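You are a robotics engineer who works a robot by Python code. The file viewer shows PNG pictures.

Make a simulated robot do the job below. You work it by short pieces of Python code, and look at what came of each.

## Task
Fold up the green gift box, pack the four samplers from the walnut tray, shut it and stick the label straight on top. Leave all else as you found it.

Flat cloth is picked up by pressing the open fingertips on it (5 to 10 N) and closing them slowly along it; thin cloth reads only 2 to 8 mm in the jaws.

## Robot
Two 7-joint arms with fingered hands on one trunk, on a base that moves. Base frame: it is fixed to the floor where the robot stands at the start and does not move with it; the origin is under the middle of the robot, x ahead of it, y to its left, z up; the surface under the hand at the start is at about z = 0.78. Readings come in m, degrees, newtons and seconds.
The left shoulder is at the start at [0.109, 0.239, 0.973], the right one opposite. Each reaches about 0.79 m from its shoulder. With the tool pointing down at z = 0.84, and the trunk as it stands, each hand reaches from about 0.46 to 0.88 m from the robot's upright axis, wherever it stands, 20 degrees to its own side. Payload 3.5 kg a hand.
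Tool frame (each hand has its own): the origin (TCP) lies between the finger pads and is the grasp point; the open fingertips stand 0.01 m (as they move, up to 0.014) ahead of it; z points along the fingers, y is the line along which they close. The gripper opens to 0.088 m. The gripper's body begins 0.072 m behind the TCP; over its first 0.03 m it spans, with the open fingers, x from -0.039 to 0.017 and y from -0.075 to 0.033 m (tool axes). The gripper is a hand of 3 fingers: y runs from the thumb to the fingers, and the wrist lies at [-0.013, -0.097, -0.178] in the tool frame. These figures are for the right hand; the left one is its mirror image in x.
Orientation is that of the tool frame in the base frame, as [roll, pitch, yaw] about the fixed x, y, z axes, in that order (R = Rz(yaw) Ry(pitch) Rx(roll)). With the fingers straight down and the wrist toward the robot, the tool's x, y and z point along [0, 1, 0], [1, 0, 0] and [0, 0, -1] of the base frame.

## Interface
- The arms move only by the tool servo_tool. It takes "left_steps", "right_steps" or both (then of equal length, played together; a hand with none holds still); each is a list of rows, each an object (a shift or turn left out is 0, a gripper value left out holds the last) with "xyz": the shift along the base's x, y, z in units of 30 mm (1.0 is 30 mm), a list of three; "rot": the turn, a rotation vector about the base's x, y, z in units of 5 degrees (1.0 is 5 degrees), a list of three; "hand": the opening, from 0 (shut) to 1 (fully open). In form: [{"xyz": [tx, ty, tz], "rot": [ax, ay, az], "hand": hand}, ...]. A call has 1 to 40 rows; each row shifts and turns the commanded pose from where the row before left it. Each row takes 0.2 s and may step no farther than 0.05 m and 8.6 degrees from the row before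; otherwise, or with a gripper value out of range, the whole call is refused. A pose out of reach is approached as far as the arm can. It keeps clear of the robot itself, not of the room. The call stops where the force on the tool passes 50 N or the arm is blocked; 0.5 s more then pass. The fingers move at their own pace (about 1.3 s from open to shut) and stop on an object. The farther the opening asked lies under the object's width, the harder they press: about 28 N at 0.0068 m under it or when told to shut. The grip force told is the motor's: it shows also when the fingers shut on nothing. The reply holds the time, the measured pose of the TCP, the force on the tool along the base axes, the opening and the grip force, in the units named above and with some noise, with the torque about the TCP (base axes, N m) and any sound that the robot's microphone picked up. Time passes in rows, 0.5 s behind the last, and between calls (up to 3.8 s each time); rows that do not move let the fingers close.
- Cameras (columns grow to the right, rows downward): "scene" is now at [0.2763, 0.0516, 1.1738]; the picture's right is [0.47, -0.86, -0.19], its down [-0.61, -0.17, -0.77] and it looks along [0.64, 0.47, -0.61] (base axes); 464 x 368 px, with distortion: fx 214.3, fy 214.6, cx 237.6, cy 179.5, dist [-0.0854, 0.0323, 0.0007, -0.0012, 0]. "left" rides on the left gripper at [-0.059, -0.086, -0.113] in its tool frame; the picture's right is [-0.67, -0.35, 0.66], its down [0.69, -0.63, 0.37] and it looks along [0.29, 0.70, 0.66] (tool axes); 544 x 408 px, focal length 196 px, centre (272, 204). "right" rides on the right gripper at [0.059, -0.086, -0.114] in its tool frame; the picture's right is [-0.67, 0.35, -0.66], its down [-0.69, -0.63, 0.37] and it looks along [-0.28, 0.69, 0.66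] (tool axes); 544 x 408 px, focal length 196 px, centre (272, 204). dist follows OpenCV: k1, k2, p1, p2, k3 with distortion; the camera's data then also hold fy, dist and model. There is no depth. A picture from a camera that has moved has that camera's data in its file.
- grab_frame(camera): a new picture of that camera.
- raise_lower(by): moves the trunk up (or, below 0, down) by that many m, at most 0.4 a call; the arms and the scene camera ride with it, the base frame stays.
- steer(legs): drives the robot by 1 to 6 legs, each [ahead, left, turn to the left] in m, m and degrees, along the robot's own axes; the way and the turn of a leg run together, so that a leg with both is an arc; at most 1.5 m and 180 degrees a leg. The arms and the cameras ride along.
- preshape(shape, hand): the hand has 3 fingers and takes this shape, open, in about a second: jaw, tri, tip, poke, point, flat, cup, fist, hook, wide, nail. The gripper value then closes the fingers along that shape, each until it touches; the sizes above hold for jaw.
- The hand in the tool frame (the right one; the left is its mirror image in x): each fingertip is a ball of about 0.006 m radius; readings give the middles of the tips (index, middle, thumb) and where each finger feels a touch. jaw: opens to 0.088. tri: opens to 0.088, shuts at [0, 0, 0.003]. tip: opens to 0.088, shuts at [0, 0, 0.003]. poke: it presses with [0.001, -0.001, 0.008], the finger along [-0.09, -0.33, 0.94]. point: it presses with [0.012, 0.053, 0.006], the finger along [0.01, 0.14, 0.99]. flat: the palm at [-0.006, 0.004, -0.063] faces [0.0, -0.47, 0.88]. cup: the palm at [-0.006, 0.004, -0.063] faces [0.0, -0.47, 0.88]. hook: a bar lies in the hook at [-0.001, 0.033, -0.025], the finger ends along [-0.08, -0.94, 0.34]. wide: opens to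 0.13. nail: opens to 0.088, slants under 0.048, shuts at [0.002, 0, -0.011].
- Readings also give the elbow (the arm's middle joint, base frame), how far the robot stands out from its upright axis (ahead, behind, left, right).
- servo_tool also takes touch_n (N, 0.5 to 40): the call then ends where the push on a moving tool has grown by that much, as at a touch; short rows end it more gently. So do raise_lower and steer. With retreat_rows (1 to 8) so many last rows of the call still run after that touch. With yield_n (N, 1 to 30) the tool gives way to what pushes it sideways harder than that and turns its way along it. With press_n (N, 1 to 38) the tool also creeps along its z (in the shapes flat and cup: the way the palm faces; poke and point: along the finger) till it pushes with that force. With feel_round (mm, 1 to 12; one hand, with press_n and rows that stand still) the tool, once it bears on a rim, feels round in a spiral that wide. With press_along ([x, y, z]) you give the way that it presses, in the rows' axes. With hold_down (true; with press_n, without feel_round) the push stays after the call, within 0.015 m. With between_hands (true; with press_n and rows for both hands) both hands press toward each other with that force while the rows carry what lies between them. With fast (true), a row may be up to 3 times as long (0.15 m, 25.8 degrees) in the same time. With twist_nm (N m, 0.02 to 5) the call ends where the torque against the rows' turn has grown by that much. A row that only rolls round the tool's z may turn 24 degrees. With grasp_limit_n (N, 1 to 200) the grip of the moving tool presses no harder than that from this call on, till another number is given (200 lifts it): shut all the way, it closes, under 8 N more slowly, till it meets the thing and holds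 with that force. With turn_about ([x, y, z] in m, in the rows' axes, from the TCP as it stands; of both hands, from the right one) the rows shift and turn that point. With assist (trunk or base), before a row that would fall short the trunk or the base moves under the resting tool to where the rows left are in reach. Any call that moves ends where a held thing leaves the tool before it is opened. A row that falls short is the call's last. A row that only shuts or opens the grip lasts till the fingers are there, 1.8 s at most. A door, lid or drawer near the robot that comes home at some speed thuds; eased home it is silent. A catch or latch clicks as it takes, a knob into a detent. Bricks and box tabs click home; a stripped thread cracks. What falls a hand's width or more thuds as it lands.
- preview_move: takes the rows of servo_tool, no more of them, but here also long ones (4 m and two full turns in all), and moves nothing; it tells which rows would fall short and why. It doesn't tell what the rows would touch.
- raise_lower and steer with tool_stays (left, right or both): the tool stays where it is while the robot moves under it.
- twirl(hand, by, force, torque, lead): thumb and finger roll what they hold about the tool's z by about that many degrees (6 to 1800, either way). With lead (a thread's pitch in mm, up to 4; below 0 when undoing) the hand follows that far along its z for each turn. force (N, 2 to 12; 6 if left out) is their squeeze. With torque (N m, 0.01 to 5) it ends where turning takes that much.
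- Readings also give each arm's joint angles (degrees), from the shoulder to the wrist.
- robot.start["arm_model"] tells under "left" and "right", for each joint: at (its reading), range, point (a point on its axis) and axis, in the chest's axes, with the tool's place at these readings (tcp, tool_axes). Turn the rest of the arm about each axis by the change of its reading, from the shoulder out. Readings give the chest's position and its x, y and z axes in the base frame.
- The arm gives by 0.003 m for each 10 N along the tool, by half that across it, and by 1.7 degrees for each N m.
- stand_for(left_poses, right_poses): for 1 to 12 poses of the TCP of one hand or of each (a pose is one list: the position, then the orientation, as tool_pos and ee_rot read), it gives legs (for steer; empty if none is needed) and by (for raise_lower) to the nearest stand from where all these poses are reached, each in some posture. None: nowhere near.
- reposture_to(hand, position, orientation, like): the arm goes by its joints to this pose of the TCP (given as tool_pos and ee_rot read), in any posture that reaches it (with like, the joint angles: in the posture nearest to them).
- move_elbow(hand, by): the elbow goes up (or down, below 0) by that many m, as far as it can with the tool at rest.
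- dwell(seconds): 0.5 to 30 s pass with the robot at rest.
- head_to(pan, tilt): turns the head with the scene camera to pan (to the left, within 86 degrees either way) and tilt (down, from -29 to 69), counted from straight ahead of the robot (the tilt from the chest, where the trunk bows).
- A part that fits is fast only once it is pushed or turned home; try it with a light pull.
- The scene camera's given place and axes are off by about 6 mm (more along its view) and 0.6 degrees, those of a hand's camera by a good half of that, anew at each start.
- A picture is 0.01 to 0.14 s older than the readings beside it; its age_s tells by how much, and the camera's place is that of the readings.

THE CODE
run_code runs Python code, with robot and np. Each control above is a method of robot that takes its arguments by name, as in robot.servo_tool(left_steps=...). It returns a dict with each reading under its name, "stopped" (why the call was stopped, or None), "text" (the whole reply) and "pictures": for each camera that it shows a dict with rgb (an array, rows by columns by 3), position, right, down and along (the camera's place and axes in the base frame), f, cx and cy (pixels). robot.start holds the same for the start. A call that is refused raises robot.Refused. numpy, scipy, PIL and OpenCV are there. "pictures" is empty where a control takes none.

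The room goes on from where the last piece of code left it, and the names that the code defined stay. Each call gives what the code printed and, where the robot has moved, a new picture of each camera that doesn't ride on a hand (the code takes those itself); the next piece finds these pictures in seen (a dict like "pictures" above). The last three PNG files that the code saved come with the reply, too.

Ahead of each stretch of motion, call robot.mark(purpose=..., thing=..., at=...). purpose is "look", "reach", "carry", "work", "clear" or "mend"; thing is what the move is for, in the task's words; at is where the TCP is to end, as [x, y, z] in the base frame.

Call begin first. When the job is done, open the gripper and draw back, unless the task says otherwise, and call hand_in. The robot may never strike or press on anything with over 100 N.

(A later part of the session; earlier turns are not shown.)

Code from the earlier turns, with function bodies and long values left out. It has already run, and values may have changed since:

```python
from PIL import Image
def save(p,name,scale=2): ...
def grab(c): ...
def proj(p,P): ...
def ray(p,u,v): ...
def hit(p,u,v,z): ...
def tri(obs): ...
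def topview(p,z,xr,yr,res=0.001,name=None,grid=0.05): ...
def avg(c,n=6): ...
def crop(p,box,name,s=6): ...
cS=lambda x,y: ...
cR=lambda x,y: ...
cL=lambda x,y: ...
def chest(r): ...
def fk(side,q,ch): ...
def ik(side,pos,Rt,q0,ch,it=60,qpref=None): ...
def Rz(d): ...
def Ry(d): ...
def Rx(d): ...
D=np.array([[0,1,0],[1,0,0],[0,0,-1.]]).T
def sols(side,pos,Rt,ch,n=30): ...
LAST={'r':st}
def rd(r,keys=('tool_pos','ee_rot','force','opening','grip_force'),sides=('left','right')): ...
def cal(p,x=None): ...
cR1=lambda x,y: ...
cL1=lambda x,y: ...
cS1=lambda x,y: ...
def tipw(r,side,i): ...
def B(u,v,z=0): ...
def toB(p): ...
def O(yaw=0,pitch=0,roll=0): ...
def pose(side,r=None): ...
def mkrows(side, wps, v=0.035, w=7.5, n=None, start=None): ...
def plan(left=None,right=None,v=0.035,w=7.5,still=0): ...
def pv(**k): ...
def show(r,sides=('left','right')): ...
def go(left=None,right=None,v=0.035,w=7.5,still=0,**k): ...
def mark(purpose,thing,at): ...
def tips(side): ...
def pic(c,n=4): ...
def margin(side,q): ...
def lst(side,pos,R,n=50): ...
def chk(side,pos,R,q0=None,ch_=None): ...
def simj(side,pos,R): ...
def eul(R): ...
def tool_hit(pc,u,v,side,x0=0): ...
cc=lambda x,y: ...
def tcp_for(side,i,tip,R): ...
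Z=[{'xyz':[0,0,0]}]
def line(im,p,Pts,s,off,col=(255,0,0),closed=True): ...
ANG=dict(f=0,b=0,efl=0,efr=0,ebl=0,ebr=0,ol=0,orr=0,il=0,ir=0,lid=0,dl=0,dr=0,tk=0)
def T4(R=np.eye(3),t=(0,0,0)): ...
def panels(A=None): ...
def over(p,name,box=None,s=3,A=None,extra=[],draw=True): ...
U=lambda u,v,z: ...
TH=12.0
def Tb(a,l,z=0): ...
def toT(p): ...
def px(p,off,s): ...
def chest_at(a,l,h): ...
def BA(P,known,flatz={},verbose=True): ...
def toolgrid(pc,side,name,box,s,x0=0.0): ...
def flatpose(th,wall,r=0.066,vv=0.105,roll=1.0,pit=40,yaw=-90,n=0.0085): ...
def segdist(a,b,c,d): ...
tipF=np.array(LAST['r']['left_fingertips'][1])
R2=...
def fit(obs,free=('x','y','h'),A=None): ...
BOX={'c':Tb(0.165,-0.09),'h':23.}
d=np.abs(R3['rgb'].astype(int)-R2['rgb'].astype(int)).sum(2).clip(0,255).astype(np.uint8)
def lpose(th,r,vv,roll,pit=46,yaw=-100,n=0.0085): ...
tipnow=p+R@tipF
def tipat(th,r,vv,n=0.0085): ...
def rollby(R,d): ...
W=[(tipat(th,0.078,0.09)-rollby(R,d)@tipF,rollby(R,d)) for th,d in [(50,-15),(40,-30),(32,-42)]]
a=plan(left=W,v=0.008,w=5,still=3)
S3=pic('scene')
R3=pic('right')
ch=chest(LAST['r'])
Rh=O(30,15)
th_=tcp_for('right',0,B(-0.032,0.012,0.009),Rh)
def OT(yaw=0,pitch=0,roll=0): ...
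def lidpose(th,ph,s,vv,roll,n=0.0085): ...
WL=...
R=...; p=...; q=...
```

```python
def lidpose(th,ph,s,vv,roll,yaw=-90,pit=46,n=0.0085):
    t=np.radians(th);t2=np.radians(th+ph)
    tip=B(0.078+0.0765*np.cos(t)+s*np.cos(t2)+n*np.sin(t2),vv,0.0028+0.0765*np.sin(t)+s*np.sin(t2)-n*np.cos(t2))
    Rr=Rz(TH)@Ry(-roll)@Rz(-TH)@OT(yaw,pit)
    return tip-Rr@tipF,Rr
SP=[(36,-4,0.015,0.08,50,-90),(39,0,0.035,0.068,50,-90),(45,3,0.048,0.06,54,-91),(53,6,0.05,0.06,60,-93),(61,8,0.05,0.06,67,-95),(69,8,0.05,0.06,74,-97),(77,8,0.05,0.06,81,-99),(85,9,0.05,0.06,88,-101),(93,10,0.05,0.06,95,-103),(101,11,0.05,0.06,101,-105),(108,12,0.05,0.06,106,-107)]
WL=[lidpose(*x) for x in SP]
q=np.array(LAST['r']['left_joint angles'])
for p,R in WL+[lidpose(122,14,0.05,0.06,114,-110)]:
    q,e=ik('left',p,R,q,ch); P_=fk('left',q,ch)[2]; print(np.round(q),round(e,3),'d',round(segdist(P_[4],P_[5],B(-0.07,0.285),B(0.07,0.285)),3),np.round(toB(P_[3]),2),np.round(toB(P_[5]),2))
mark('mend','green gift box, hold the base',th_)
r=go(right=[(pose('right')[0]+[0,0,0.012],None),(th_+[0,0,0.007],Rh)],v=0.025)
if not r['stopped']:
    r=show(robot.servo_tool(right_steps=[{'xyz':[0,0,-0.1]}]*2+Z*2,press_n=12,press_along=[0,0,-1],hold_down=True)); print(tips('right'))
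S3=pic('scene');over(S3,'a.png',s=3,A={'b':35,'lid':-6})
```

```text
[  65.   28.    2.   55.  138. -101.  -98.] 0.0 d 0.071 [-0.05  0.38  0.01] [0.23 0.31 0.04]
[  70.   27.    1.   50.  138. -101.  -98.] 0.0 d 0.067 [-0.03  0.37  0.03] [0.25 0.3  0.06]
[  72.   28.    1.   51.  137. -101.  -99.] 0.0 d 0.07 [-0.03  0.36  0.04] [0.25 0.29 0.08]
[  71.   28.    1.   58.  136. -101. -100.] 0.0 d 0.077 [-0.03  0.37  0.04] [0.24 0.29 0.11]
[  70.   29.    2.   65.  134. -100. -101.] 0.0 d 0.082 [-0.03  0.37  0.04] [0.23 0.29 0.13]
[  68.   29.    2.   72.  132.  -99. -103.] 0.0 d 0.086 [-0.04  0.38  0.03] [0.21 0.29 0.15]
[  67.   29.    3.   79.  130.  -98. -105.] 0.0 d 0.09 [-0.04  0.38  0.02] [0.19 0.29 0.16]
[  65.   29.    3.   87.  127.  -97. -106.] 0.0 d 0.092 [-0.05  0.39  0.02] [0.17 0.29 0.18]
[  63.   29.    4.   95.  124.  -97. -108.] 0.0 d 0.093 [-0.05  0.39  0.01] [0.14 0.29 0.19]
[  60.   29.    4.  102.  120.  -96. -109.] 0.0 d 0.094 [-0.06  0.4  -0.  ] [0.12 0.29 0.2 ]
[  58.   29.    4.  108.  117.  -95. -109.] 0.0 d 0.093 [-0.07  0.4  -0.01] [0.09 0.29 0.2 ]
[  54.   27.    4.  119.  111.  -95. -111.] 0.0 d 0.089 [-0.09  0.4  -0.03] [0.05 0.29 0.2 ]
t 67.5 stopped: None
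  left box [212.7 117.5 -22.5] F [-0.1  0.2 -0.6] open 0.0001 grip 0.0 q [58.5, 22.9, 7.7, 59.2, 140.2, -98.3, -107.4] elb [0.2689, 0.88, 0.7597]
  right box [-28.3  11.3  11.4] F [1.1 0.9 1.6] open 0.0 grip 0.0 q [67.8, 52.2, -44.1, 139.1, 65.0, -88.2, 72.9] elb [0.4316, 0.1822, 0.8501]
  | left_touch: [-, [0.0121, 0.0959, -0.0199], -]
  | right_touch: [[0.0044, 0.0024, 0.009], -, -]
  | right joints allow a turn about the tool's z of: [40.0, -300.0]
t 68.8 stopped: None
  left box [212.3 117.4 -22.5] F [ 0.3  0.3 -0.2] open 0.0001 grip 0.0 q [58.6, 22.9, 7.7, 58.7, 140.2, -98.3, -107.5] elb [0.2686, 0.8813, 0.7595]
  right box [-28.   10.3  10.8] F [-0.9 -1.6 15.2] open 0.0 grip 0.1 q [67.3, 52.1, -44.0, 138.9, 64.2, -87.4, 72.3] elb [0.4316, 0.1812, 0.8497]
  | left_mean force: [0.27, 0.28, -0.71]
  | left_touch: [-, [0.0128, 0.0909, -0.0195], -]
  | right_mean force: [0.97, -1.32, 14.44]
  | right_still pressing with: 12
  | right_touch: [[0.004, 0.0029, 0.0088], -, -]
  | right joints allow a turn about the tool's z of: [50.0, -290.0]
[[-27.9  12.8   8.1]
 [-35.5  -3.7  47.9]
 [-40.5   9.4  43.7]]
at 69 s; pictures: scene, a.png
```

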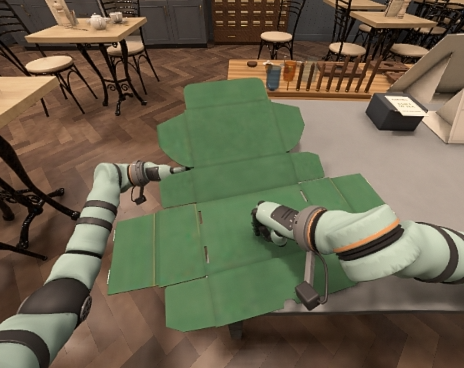

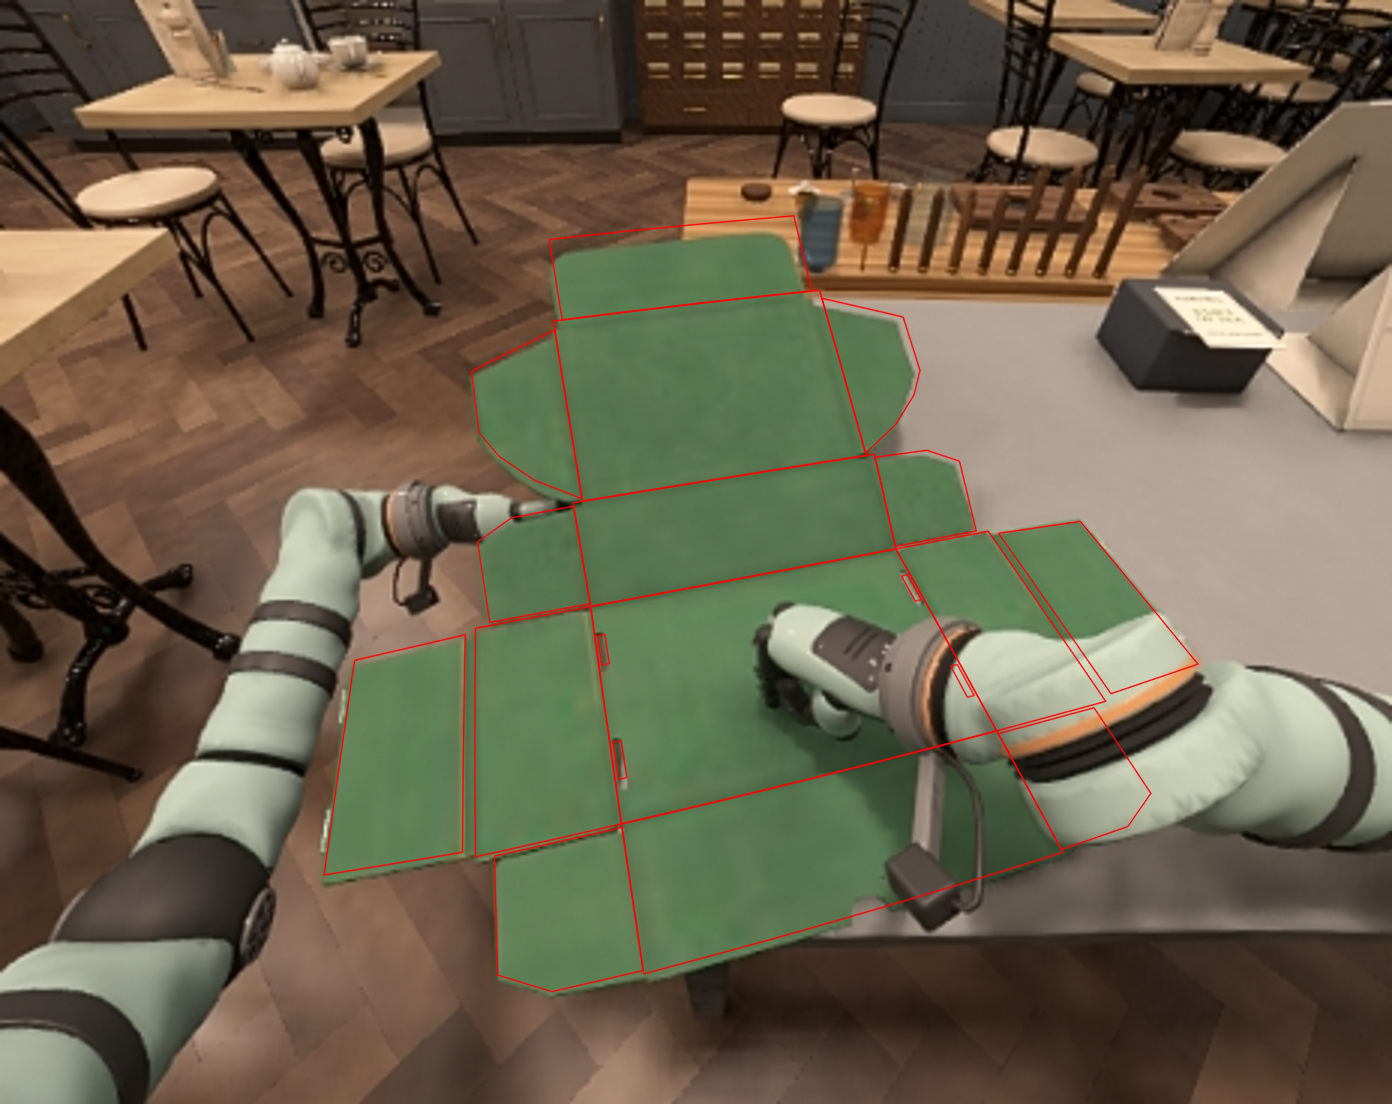

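```python
BOX['c']=B(-0.002,0)
WL=[lidpose(*x) for x in SP]
a=plan(left=WL,v=0.011,w=6,still=3); pr=robot.preview_move(**a);print(pr['text'],len(a['left_steps']))
if 'every row is in reach' in pr['text']:
    mark('work','green gift box, back wall',WL[-1][0])
    r=show(robot.servo_tool(**a)); print(tips('left'),tips('right'))
    S2=pic('scene');L2=pic('left');R2=pic('right')
    A={'b':108,'lid':12,'tk':3}
    over(S2,'a.png',s=3,A=A);over(L2,'b.png',s=2,A=A);over(R2,'c.png',s=2,A=A)
```

```text
every row is in reach
left fingertips at the last pose, as now bent (base frame): [[0.506, 0.659, 0.889], [0.505, 0.645, 0.904], [0.511, 0.704, 0.881]] 29
t 75.1 stopped: None
  left box [115.7  92.5 148.1] F [ 1.5 -0.4  1. ] open 0.0001 grip 0.0 q [58.2, 29.0, 4.4, 110.1, 117.2, -95.4, -107.6] elb [0.2613, 0.9092, 0.7694]
  right box [-26.3  10.5   8.9] F [-0.6 -1.5 11.1] open 0.0 grip 0.0 q [67.2, 52.2, -44.1, 139.0, 64.2, -87.4, 72.3] elb [0.4329, 0.181, 0.8495]
  | left_mean force: [0.81, 0.8, 0.2]
  | left_touch: [-, [0.0064, 0.0944, -0.0186], -]
  | right_mean force: [0.75, -0.62, 11.79]
  | right_still pressing with: 12
  | right_touch: [[0.0041, 0.0039, 0.0083], -, -]
  | left joints allow a turn about the tool's z of: [270.0, -130.0]
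[[ 44.   72.  107.7]
 [ 34.9  60.9 121.7]
 [ 69.6 109.1  99.3]] [[-26.7  12.8   6.2]
 [-33.8  -3.4  46. ]
 [-38.8   9.6  41.8]]
at 75 s; pictures: scene, a.png, b.png, c.png
```

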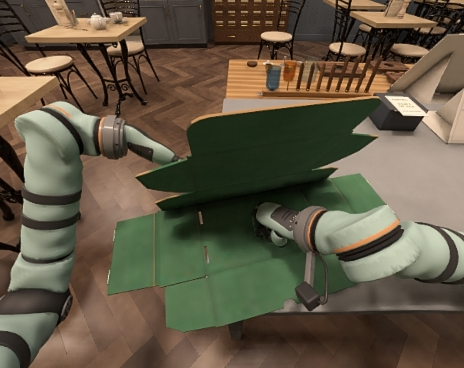

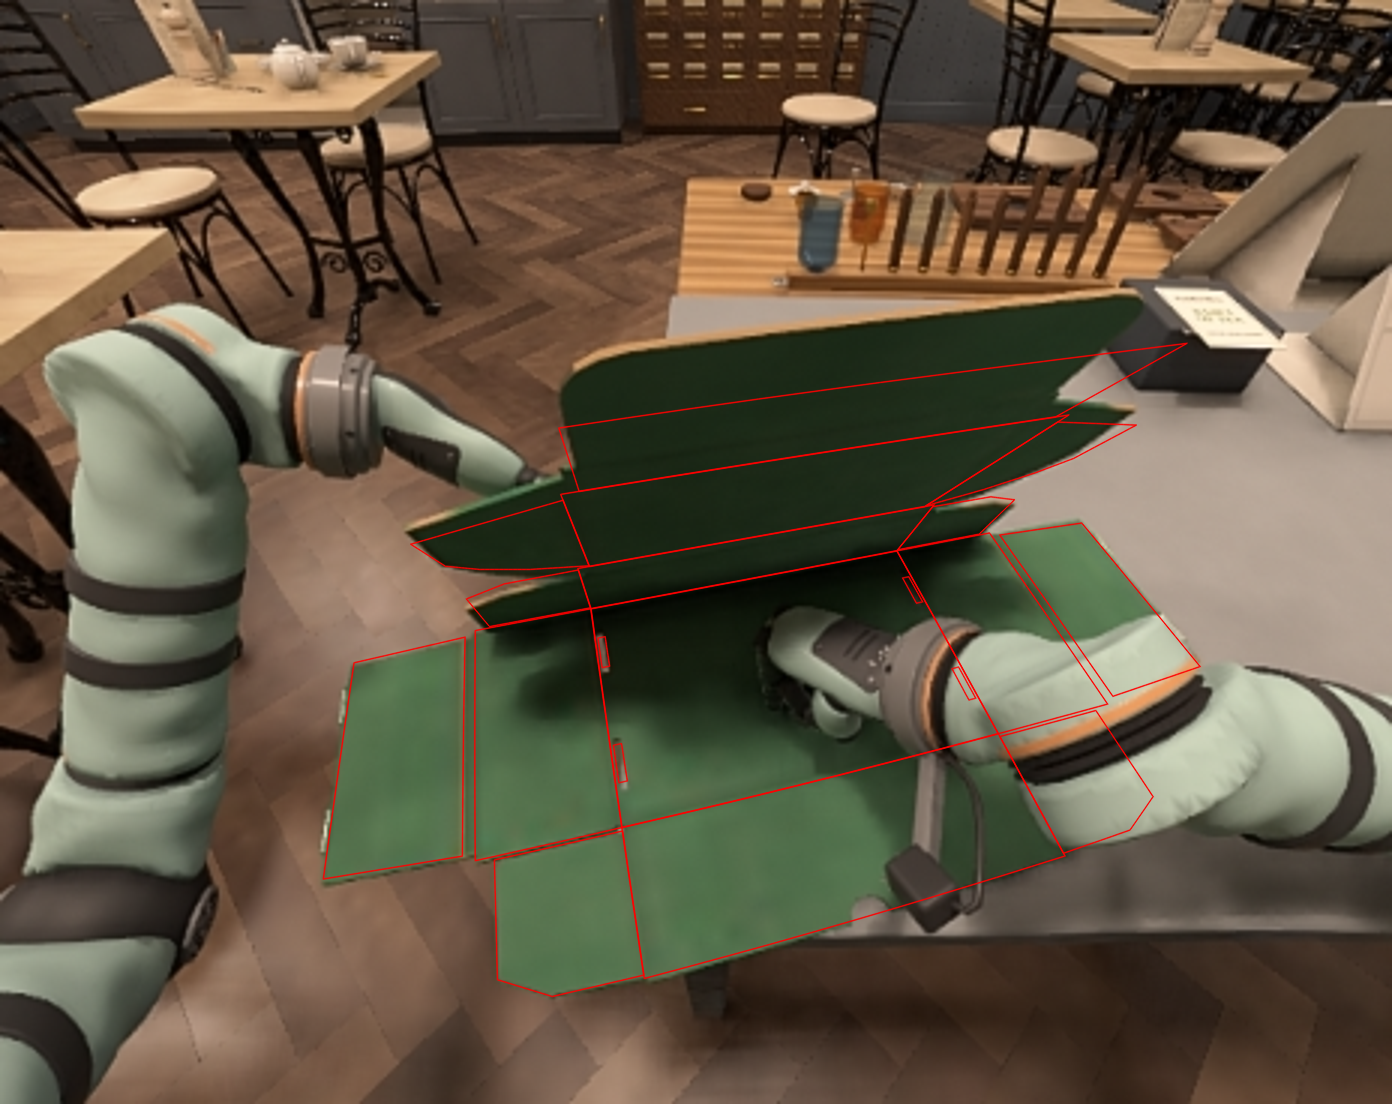

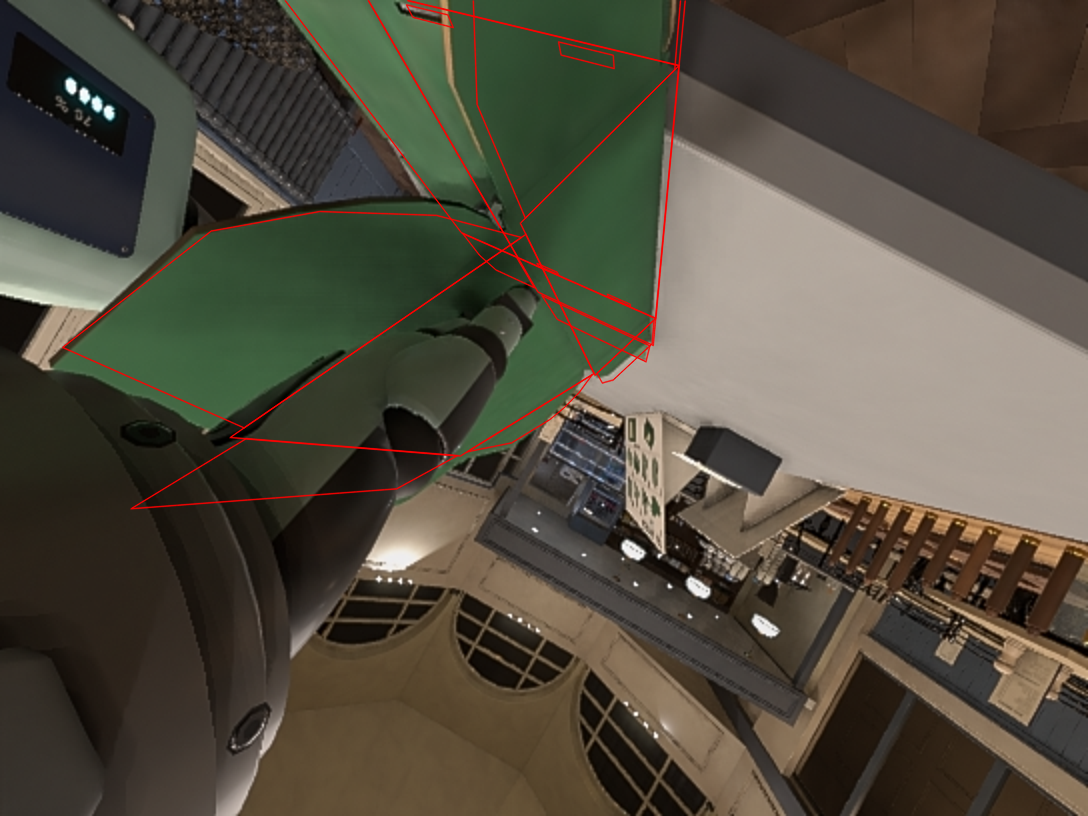

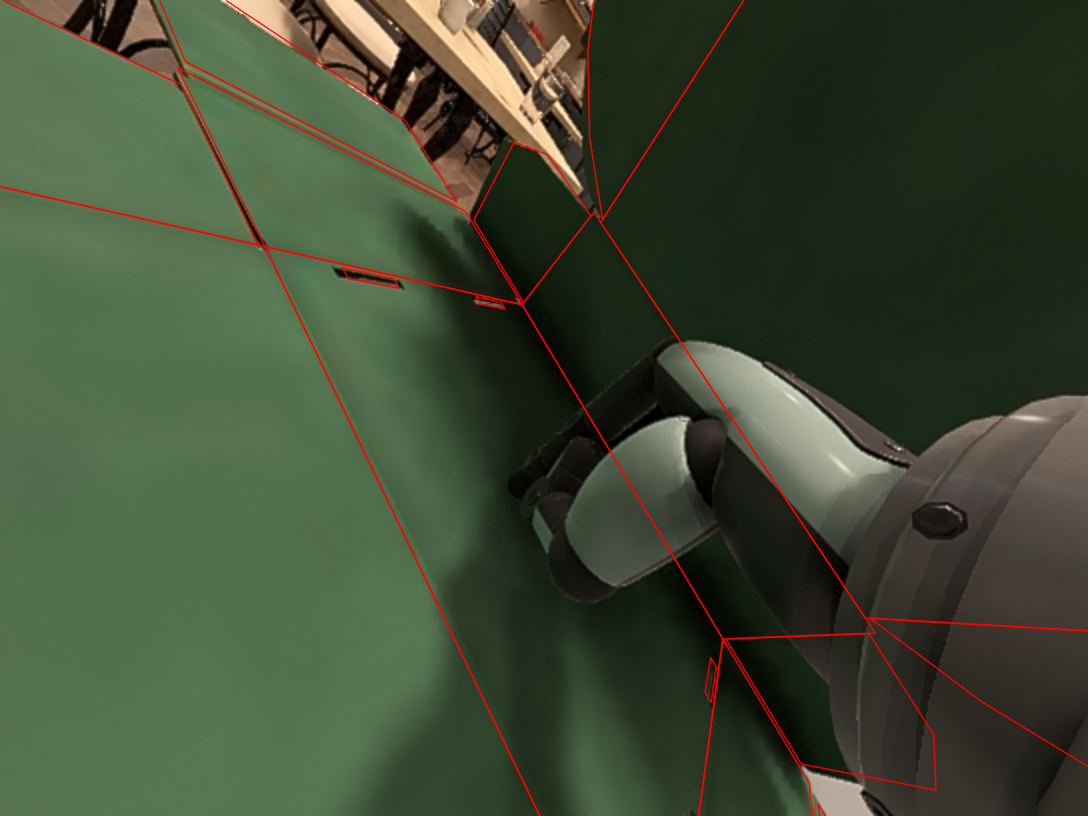

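```python
WL=[lidpose(116,12,0.05,0.06,111,-109),lidpose(116,12,0.05,0.06,111,-109),lidpose(105,8,0.05,0.062,104,-107),lidpose(92,2,0.05,0.066,95,-104),lidpose(80,-3,0.05,0.07,88,-101),lidpose(72,-5,0.05,0.075,82,-99)]
a=plan(left=WL,v=0.009,w=6,still=6); pr=robot.preview_move(**a);print(pr['text'],len(a['left_steps']))
if 'every row is in reach' in pr['text']:
    mark('work','green gift box, back wall',WL[-1][0])
    r=show(robot.servo_tool(**a)); print(tips('left'),tips('right'))
    S2=pic('scene');L2=pic('left');R2=pic('right')
    A={'b':88,'lid':0,'tk':0}
    over(S2,'a.png',s=3,A=A);over(L2,'b.png',s=2,A=A);over(R2,'c.png',s=2,A=A)
```

```text
every row is in reach
left fingertips at the last pose, as now bent (base frame): [[0.578, 0.709, 0.882], [0.58, 0.698, 0.9], [0.579, 0.75, 0.863]] 25
t 80.6 stopped: None
  left box [213.8 106.9 108.7] F [ 1.  -0.8  0.2] open 0.0001 grip 0.0 q [68.0, 30.9, 3.6, 75.5, 131.7, -100.4, -107.2] elb [0.2988, 0.9102, 0.8092]
  right box [-26.1  10.9  10.3] F [ 2.8 -0.4 11.7] open 0.0 grip 0.0 q [67.3, 52.1, -44.0, 139.1, 64.1, -87.5, 72.5] elb [0.4309, 0.1797, 0.8485]
  | left_mean force: [0.38, 0.11, -0.22]
  | left_touch: [-, [0.0117, 0.0928, -0.0219], -]
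  | right_mean force: [1.67, 0.62, 11.59]
  | right_still pressing with: 12
  | right_touch: [[0.0036, 0.0065, 0.0088], -, -]
  | left joints allow a turn about the tool's z of: [360.0, -110.0]
[[131.9  85.5 103.5]
 [130.3  73.7 120.8]
 [151.1 122.1  83.7]] [[-23.   14.    7.5]
 [-33.7  -3.   47.4]
 [-38.7  10.1  43.2]]
at 81 s; pictures: scene, a.png, b.png, c.png
```

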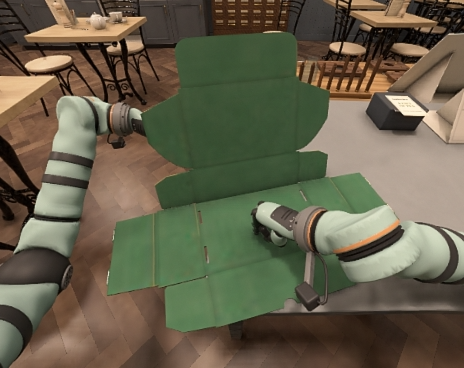

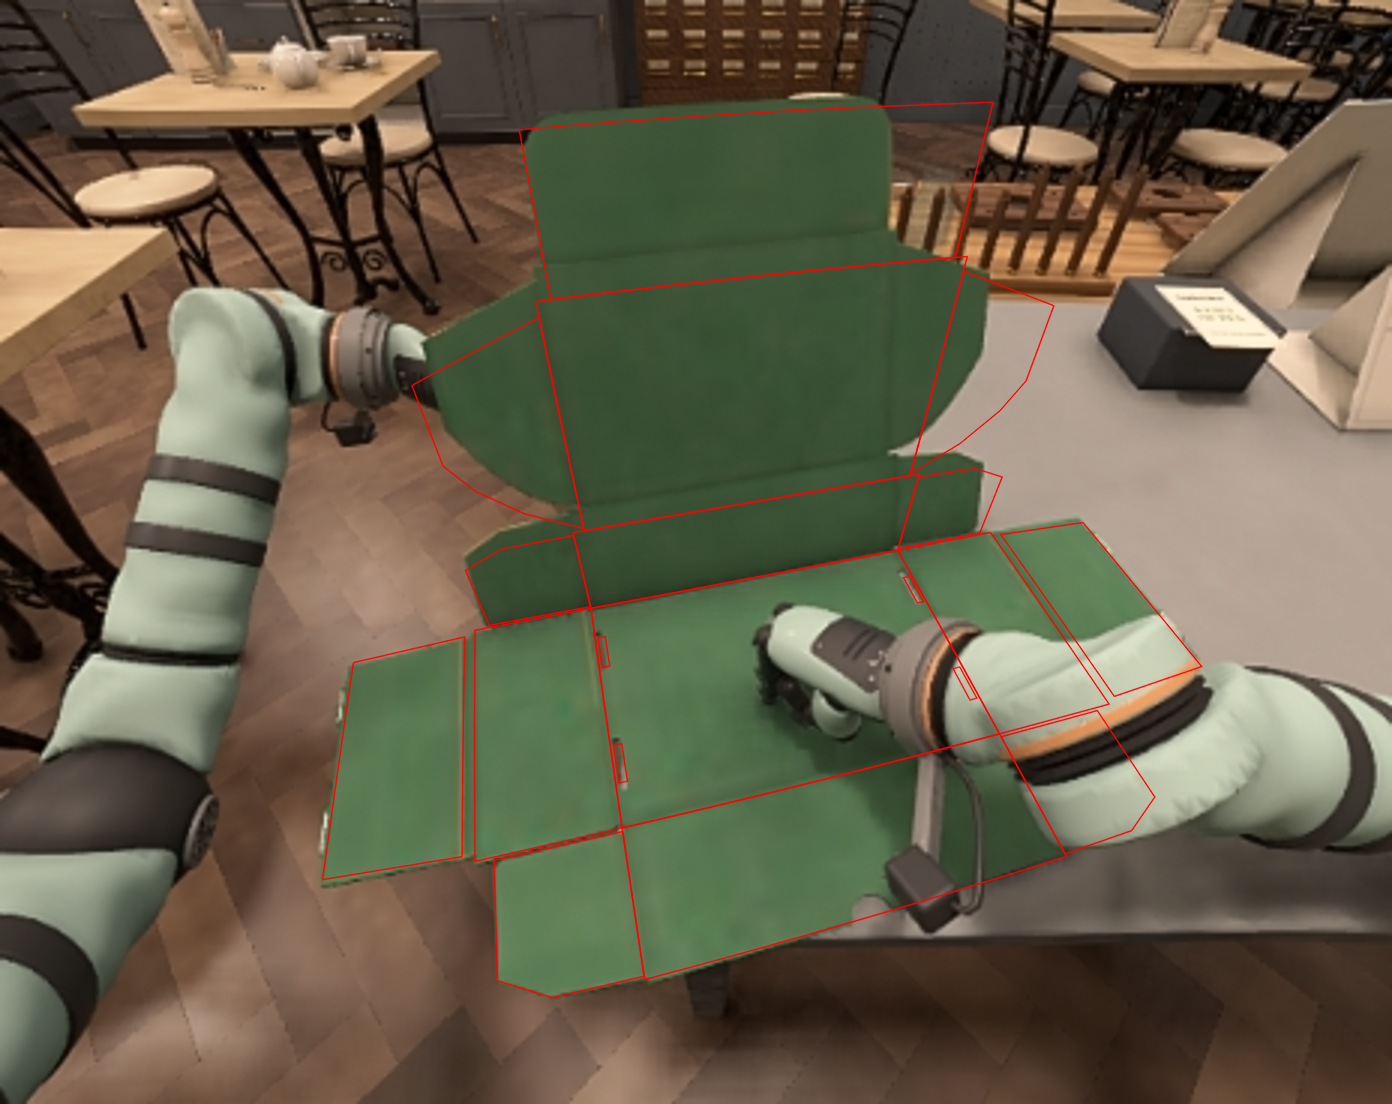

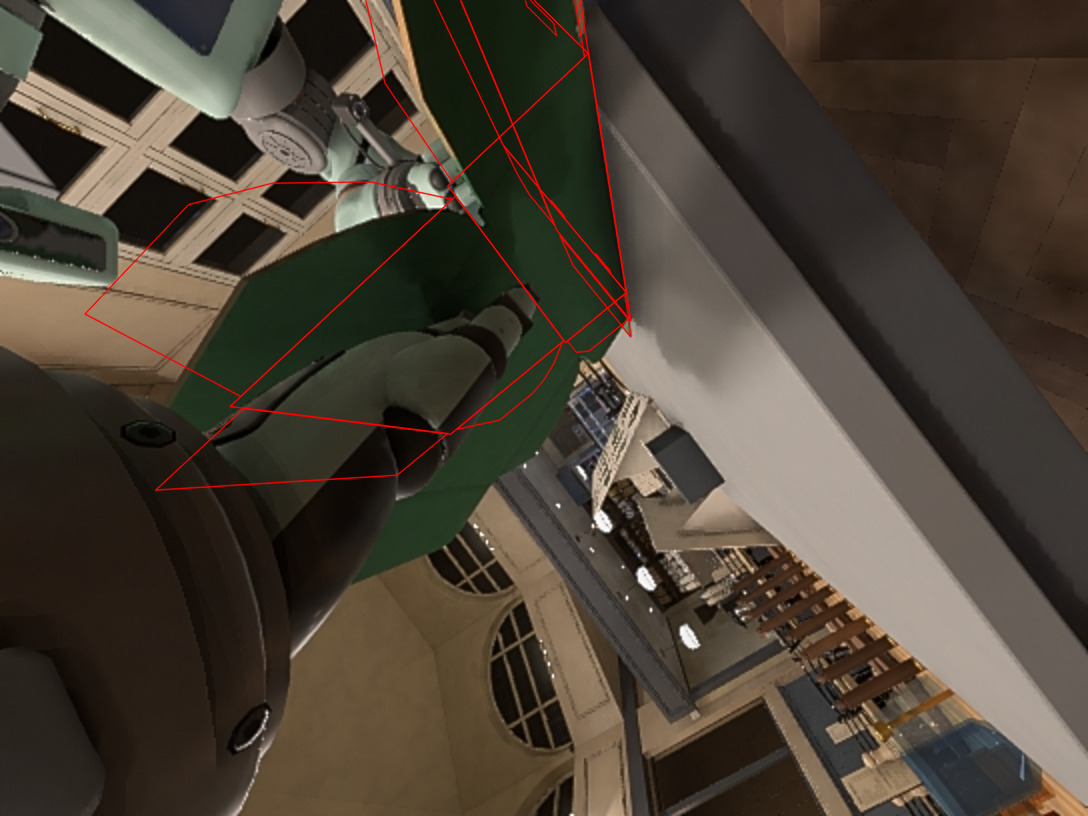

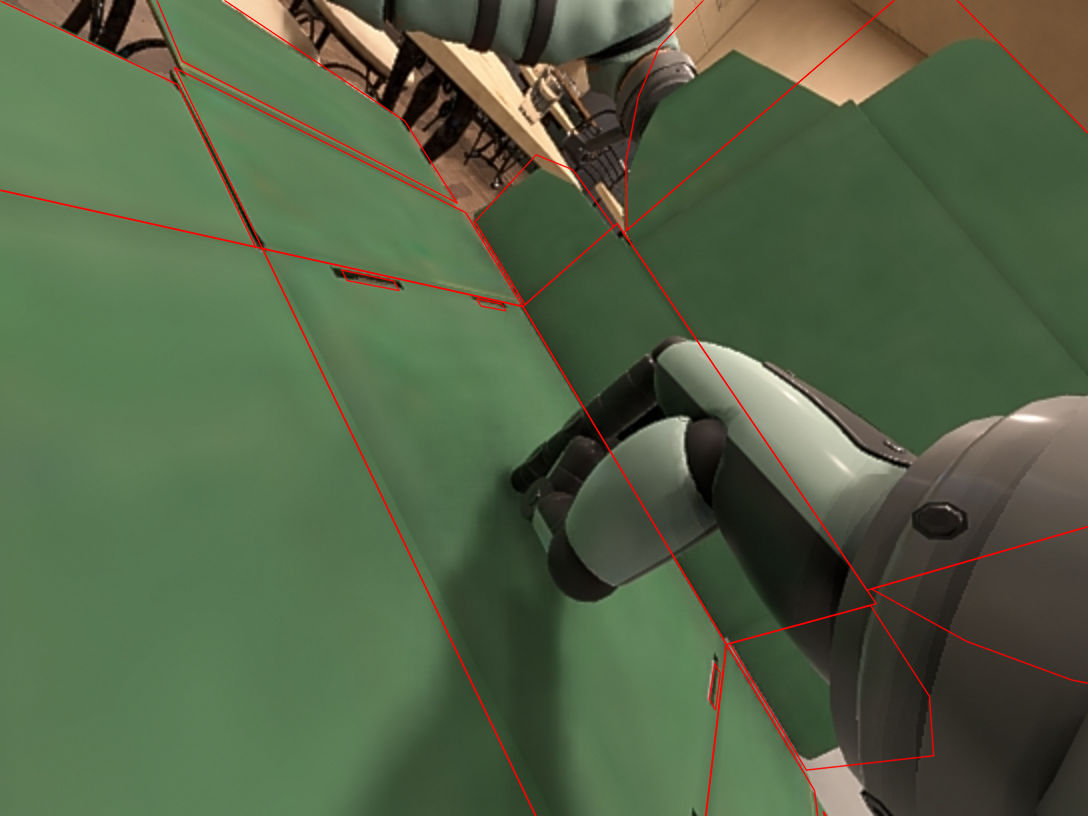

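```python
def pdist(X,poly):
    poly=np.asarray(poly); n=np.cross(poly[1]-poly[0],poly[2]-poly[1]); n/=np.linalg.norm(n)
    h=(X-poly[0])@n; Q=X-h*n; ins=True; best=1e9; sg=[]
    for i in range(len(poly)):
        a,b=poly[i],poly[(i+1)%len(poly)]; t=np.clip((X-a)@(b-a)/((b-a)@(b-a)),0,1); best=min(best,np.linalg.norm(X-a-t*(b-a))); sg.append(np.cross(b-a,Q-a)@n)
    return abs(h) if min(sg)>=0 or max(sg)<=0 else best
def chain(name,pts,rs,k=3):
    o=[]
    for i in range(len(pts)-1):
        for a in np.linspace(0,1,k,endpoint=False): o.append(('%s%d'%(name,i) if (i or a) else name+'TIP',np.array(pts[i])*(1-a)+np.array(pts[i+1])*a,rs[i]*(1-a)+rs[i+1]*a))
    o.append((name+'root',np.array(pts[-1],float),rs[-1])); return o
# right-hand tool coords, mm
BODY=[('palm',np.array([-2,5,-78.]),17),('palm',np.array([-5,-12,-88.]),19),('palm',np.array([-8,-28,-98.]),22),('cam',np.array([59,-92,-119.]),24),('camarm',np.array([35,-78,-125.]),10),
      ('wrist',np.array([-13,-78,-152.]),42),('wrist',np.array([-13,-97,-178.]),55)]+[('flange',np.array([-13,-53,-119.])+32*(np.cos(t)*np.array([1,0,0])+np.sin(t)*np.array([0,.8,-.6])),11) for t in np.arange(0,6.28,0.785)]
SH={'flat':chain('mid',[(-9,88.7,-16.5),(-9,58,-42),(-8,25,-66)],[6,8.5,11])+chain('idx',[(9.4,81.6,-20.9),(9.5,52,-44),(10,21,-67)],[6,8.5,11])+chain('thb',[(33.7,46.8,-38.2),(30,8,-63),(22,-15,-78)],[7,12,15]),
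    'poke':chain('idx',[(.5,3.8,3.8),(3,20,-28),(9,21,-66)],[6,8.5,11])+chain('mid',[(-7,-5,-38),(-8,20,-30),(-8,25,-66)],[6,8.5,11])+chain('thb',[(10,0,-33),(5,-33,-40),(3,-28,-75)],[7,12,15])}
def jawsph(op):
    h=op*44+6
    return chain('idx',[(5,h,3),(7,h*.55+22,-31),(9,21,-66)],[6,8.5,11])+chain('mid',[(-9,h,3),(-9,h*.55+24,-29),(-8,25,-66)],[6,8.5,11])+chain('thb',[(0,-h,2),(0,-h*.35-27,-42),(2,-28,-75)],[6.5,11,15])
def clear(side,shape,p,R,A=None,top=4,skip=()):
    Pn={k:v for k,v in panels(A).items() if not k.startswith('slot')}; sp=(SH[shape] if isinstance(shape,str) else jawsph(shape))+BODY; res={}
    for nm,c,rr in sp:
        c=c*[1 if side=='right' else -1,1,1]/1000; Xw=p+R@c
        for k,poly in Pn.items():
            d=pdist(Xw,poly)*1000-rr
            if d<res.get((nm,k),1e9): res[(nm,k)]=d
        t=toT(Xw)
        if t[0]>-rr/1000 and t[1]<rr/1000 and t[2]>-0.08: res[(nm,'table')]=min(res.get((nm,'table'),1e9),t[2]*1000-1-rr)
    o=sorted(res.items(),key=lambda x:x[1])
    return ' '.join('%s-%s:%.0f'%(a,b,d) for (a,b),d in o[:top] if (a,b) not in skip)
tipI=np.array([-0.0094,0.0816,-0.0209])
def lidpose2(th,ph,s,vv,roll,yaw,pit=46,n=0.0085):
    p,Rr=lidpose(th,ph,s,vv,roll,yaw,pit,n); t2=np.radians(th+ph); nin=U(-np.sin(t2),0,np.cos(t2))
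    ex=max(0,(Rr@(tipI-tipF))@nin); return p-nin*ex,Rr
SP1=[(80,0,0.05,0.07,88,-102),(92,4,0.05,0.064,95,-107),(105,7,0.05,0.06,103,-112),(118,8,0.05,0.06,110,-118)]
SP2=[(126,9,0.05,0.055,114,-123),(134,10,0.05,0.05,118,-128),(142,11,0.05,0.05,122,-132),(150,12,0.05,0.05,126,-136)]
q=np.array(LAST['r']['left_joint angles'])
for x in SP1+SP2+[(165,10,0.05,0.05,128,-140)]:
    p,R=lidpose2(*x); q,e=ik('left',p,R,q,ch); P_=fk('left',q,ch)[2]; print(x[0],np.round(q),round(e,3),'d',round(segdist(P_[4],P_[5],B(-0.07,0.285),B(0.07,0.285)),3),clear('left','flat',p,R,{'b':x[0],'lid':x[1],'tk':0},5))
p,R=pose('right'); print(clear('right','poke',p,R,{'b':120,'lid':8,'tk':0},6))
Rh=O(55,10); tq=tcp_for('right',0,B(-0.04,-0.235,0.03),Rh); print(chk('right',tq,Rh),clear('right','poke',tq,Rh,{'b':150,'lid':12,'tk':0},6))
```

```text
80 [  67.   31.    3.   82.  129. -100. -108.] 0.0 d 0.1 midTIP-lid:3 mid0-lid:6 idxTIP-lid:10 mid1-lid:12 mid1-dl:13
92 [  65.   32.    2.   94.  124.  -98. -106.] 0.0 d 0.107 midTIP-lid:3 mid0-lid:6 idxTIP-lid:7 idx0-lid:11 mid1-lid:13
105 [  62.   33.    1.  106.  117.  -97. -104.] 0.0 d 0.11 midTIP-lid:2 idxTIP-lid:5 mid0-lid:7 idx0-lid:9 mid1-lid:15
118 [  60.   34.   -1.  118.  111.  -97. -100.] 0.0 d 0.116 midTIP-lid:2 idxTIP-lid:4 mid0-lid:7 idx0-lid:8 mid1-lid:16
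126 [ 60.  35.  -4. 124. 105. -98. -96.] 0.0 d 0.116 midTIP-lid:2 idxTIP-lid:3 mid0-lid:7 idx0-lid:8 mid1-lid:17
134 [  61.   36.   -8.  131.   98. -100.  -91.] 0.0 d 0.114 midTIP-lid:2 idxTIP-lid:3 idx0-lid:8 mid0-lid:8 idx1-lid:19
142 [  60.   36.  -11.  137.   92. -102.  -87.] 0.0 d 0.11 idxTIP-lid:3 midTIP-lid:3 idx0-lid:8 mid0-lid:9 idx1-lid:20
150 [  59.   36.  -16.  142.   85. -105.  -83.] 0.0 d 0.103 idxTIP-lid:3 midTIP-lid:4 idx0-lid:9 mid0-lid:10 thbTIP-lid:21
165 [  56.   32.  -21.  142.   78. -111.  -80.] 0.028 d 0.076 idxTIP-lid:3 midTIP-lid:5 idx0-lid:10 mid0-lid:13 thbTIP-lid:20
idxTIP-base:-1 idxTIP-table:1 idx0-base:10 idx0-table:11 thb1-base:26 midroot-lid:26
q [ 38  65   6 109 129 -97  -7] m 34 err 0.000 elb [-0.36 -0.38  0.07] idxTIP-ir:21 idxTIP-table:23 idx0-ir:32 idx0-table:34 idxTIP-or:39 idx1-dr:41
at 81 s; pictures: none, as the robot has not moved
```

```python
for roll,yaw,pit in [(110,-125,55),(110,-135,60),(120,-120,60),(125,-115,55),(100,-140,60)]:
  for th in [150,165]:
    p,R=lidpose2(th,10,0.045,0.07,roll,yaw,pit); q,e=ik('left',p,R,np.array([60,35,-4,124,105,-98,-96.]),ch); P_=fk('left',q,ch)[2]
    print(roll,yaw,pit,th,np.round(q),round(e,3),'d',round(segdist(P_[4],P_[5],B(-0.07,0.285),B(0.07,0.285)),3),clear('left','flat',p,R,{'b':th,'lid':10,'tk':0},7))
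```

```text
110 -125 55 150 [  59.   38.   -8.  122.  114. -101.  -95.] 0.0 d 0.12 idxTIP-lid:2 midTIP-lid:7 idx0-lid:10 mid0-lid:15 thbTIP-dl:16 idx0-dl:17 thbTIP-b:18
110 -125 55 165 [  54.   36.   -8.  125.  111. -100.  -96.] 0.0 d 0.105 idxTIP-lid:3 idx0-lid:10 thbTIP-dl:10 midTIP-lid:10 thbTIP-b:12 thbTIP-lid:13 thbTIP-ebl:13
110 -135 60 150 [  69.   43.  -17.  119.  119. -107.  -86.] 0.0 d 0.142 idxTIP-lid:2 midTIP-lid:5 idx0-lid:12 mid0-lid:14 idx0-dl:18 idxTIP-dl:20 thbTIP-dl:23
110 -135 60 165 [  64.   41.  -17.  122.  115. -106.  -86.] 0.0 d 0.123 idxTIP-lid:3 midTIP-lid:8 idx0-lid:11 thbTIP-dl:17 mid0-lid:17 thbTIP-b:18 idx0-dl:18
120 -120 60 150 [  57.   35.   -5.  122.  115. -100. -107.] 0.0 d 0.11 idxTIP-lid:3 midTIP-lid:6 idx0-lid:10 mid0-lid:14 thbTIP-dl:18 idx0-dl:18 thbTIP-b:18
120 -120 60 165 [  52.   34.   -6.  125.  112.  -99. -109.] 0.0 d 0.096 idxTIP-lid:3 idx0-lid:9 midTIP-lid:10 thbTIP-b:11 thbTIP-dl:11 thbTIP-lid:12 thbTIP-ebl:12
125 -115 55 150 [  50.   30.    0.  126.  110.  -96. -116.] 0.0 d 0.096 idxTIP-lid:2 midTIP-lid:6 idx0-lid:8 mid0-lid:13 thbTIP-dl:16 thbTIP-b:16 idx0-dl:16
125 -115 55 165 [  45.   28.   -1.  129.  108.  -96. -119.] 0.0 d 0.084 idxTIP-lid:3 idx0-lid:8 thbTIP-b:9 thbTIP-dl:9 thbTIP-ebl:10 thbTIP-lid:10 midTIP-lid:10
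100 -140 60 150 [  75.   44.  -23.  111.  126. -110.  -79.] 0.0 d 0.154 idxTIP-lid:2 midTIP-lid:4 idx0-lid:12 mid0-lid:15 idx0-dl:19 idxTIP-dl:19 thbTIP-dl:23
100 -140 60 165 [  71.   43.  -23.  115.  122. -109.  -80.] 0.0 d 0.133 idxTIP-lid:3 midTIP-lid:7 idx0-lid:12 thbTIP-dl:17 mid0-lid:17 thbTIP-b:18 idx0-dl:18
at 81 s; pictures: none, as the robot has not moved
```

```python
SP1=[(80,0,0.05,0.07,88,-102,46),(92,4,0.05,0.066,95,-107,48),(105,7,0.05,0.065,101,-113,50),(117,8,0.05,0.065,105,-119,53)]
SP2=[(126,9,0.048,0.065,107,-124,55),(134,10,0.047,0.065,109,-128,57),(142,11,0.046,0.065,110,-132,59),(150,11,0.045,0.065,110,-135,60)]
WL=[lidpose2(*x) for x in SP1]
mark('work','green gift box, back wall',WL[-1][0])
r=go(left=WL,v=0.012,w=7)
if not r['stopped']:
    Rh=O(50,10); tq=tcp_for('right',0,B(-0.05,-0.235,0.035),Rh)
    mark('clear','green gift box',tq)
    r=go(right=[(pose('right')[0]+U(-0.004,-0.004,0.014),None),(tcp_for('right',0,B(-0.055,-0.12,0.03),O(40,12)),O(40,12)),(tq,Rh)],v=0.04)
if not r['stopped']:
    WL=[lidpose2(*x) for x in SP2]
    mark('work','green gift box, back wall',WL[-1][0])
    r=go(left=WL,v=0.012,w=7,still=3); print(tips('left'))
S2=pic('scene');L2=pic('left');R2=pic('right')
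A={'b':150,'lid':11,'tk':0}
over(S2,'a.png',s=3,A=A);over(L2,'b.png',s=2,A=A);over(R2,'c.png',s=2,A=A)
```

```text
t 83.5 stopped: None
  left box [103.3  85.8 147.6] F [0.5 0.5 0.6] open 0.0001 grip 0.0 q [66.1, 37.6, -4.6, 109.0, 121.8, -101.4, -98.1] elb [0.2805, 0.9385, 0.8156]
  right box [-26.   11.2  10.3] F [ 3.4  1.1 11.1] open 0.0 grip 0.0 q [67.3, 52.1, -44.1, 139.0, 64.1, -87.5, 72.4] elb [0.4309, 0.1797, 0.8485]
  | left_touch: [-, [0.006, 0.0961, -0.0177], -]
  | right_still pressing with: 12
  | right_touch: [[0.0029, 0.0066, 0.0089], -, -]
  | left joints allow a turn about the tool's z of: [250.0, -140.0]
t 86.3 stopped: None
  left box [103.3  84.2 148.3] F [ 1.  -0.5  0.4] open 0.0001 grip 0.0 q [66.2, 37.7, -4.5, 109.1, 122.1, -101.5, -98.0] elb [0.2814, 0.9368, 0.817]
  right box [ -50.6 -239.1   32.4] F [-0.1  0.8 -0.5] open 0.0 grip 0.0 q [31.0, 91.0, -5.6, 114.2, 135.3, -61.8, -23.2] elb [0.3077, 0.0304, 0.9623]
  | right joints allow a turn about the tool's z of: [30.0, -60.0]
t 89.3 stopped: None
  left box [ 50.8  75.  108.8] F [0.1 0.6 0.7] open 0.0001 grip 0.1 q [70.3, 43.4, -17.8, 120.0, 118.0, -105.6, -84.1] elb [0.2878, 0.9527, 0.8443]
  right box [ -50.5 -239.1   32.1] F [ 0.2  0.4 -0.5] open 0.0 grip 0.0 q [31.0, 91.0, -5.6, 114.2, 135.2, -61.8, -23.2] elb [0.3077, 0.0304, 0.9623]
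  | left_mean force: [-0.18, 0.22, -0.23]
  | right_mean force: [-0.27, -0.1, 0.02]
  | left joints allow a turn about the tool's z of: [220.0, -130.0]
[[-18.1  81.9  59.9]
 [-24.9  63.4  65.9]
 [  9.  116.6  72.6]]
at 89 s; pictures: scene, a.png, b.png, c.png
```

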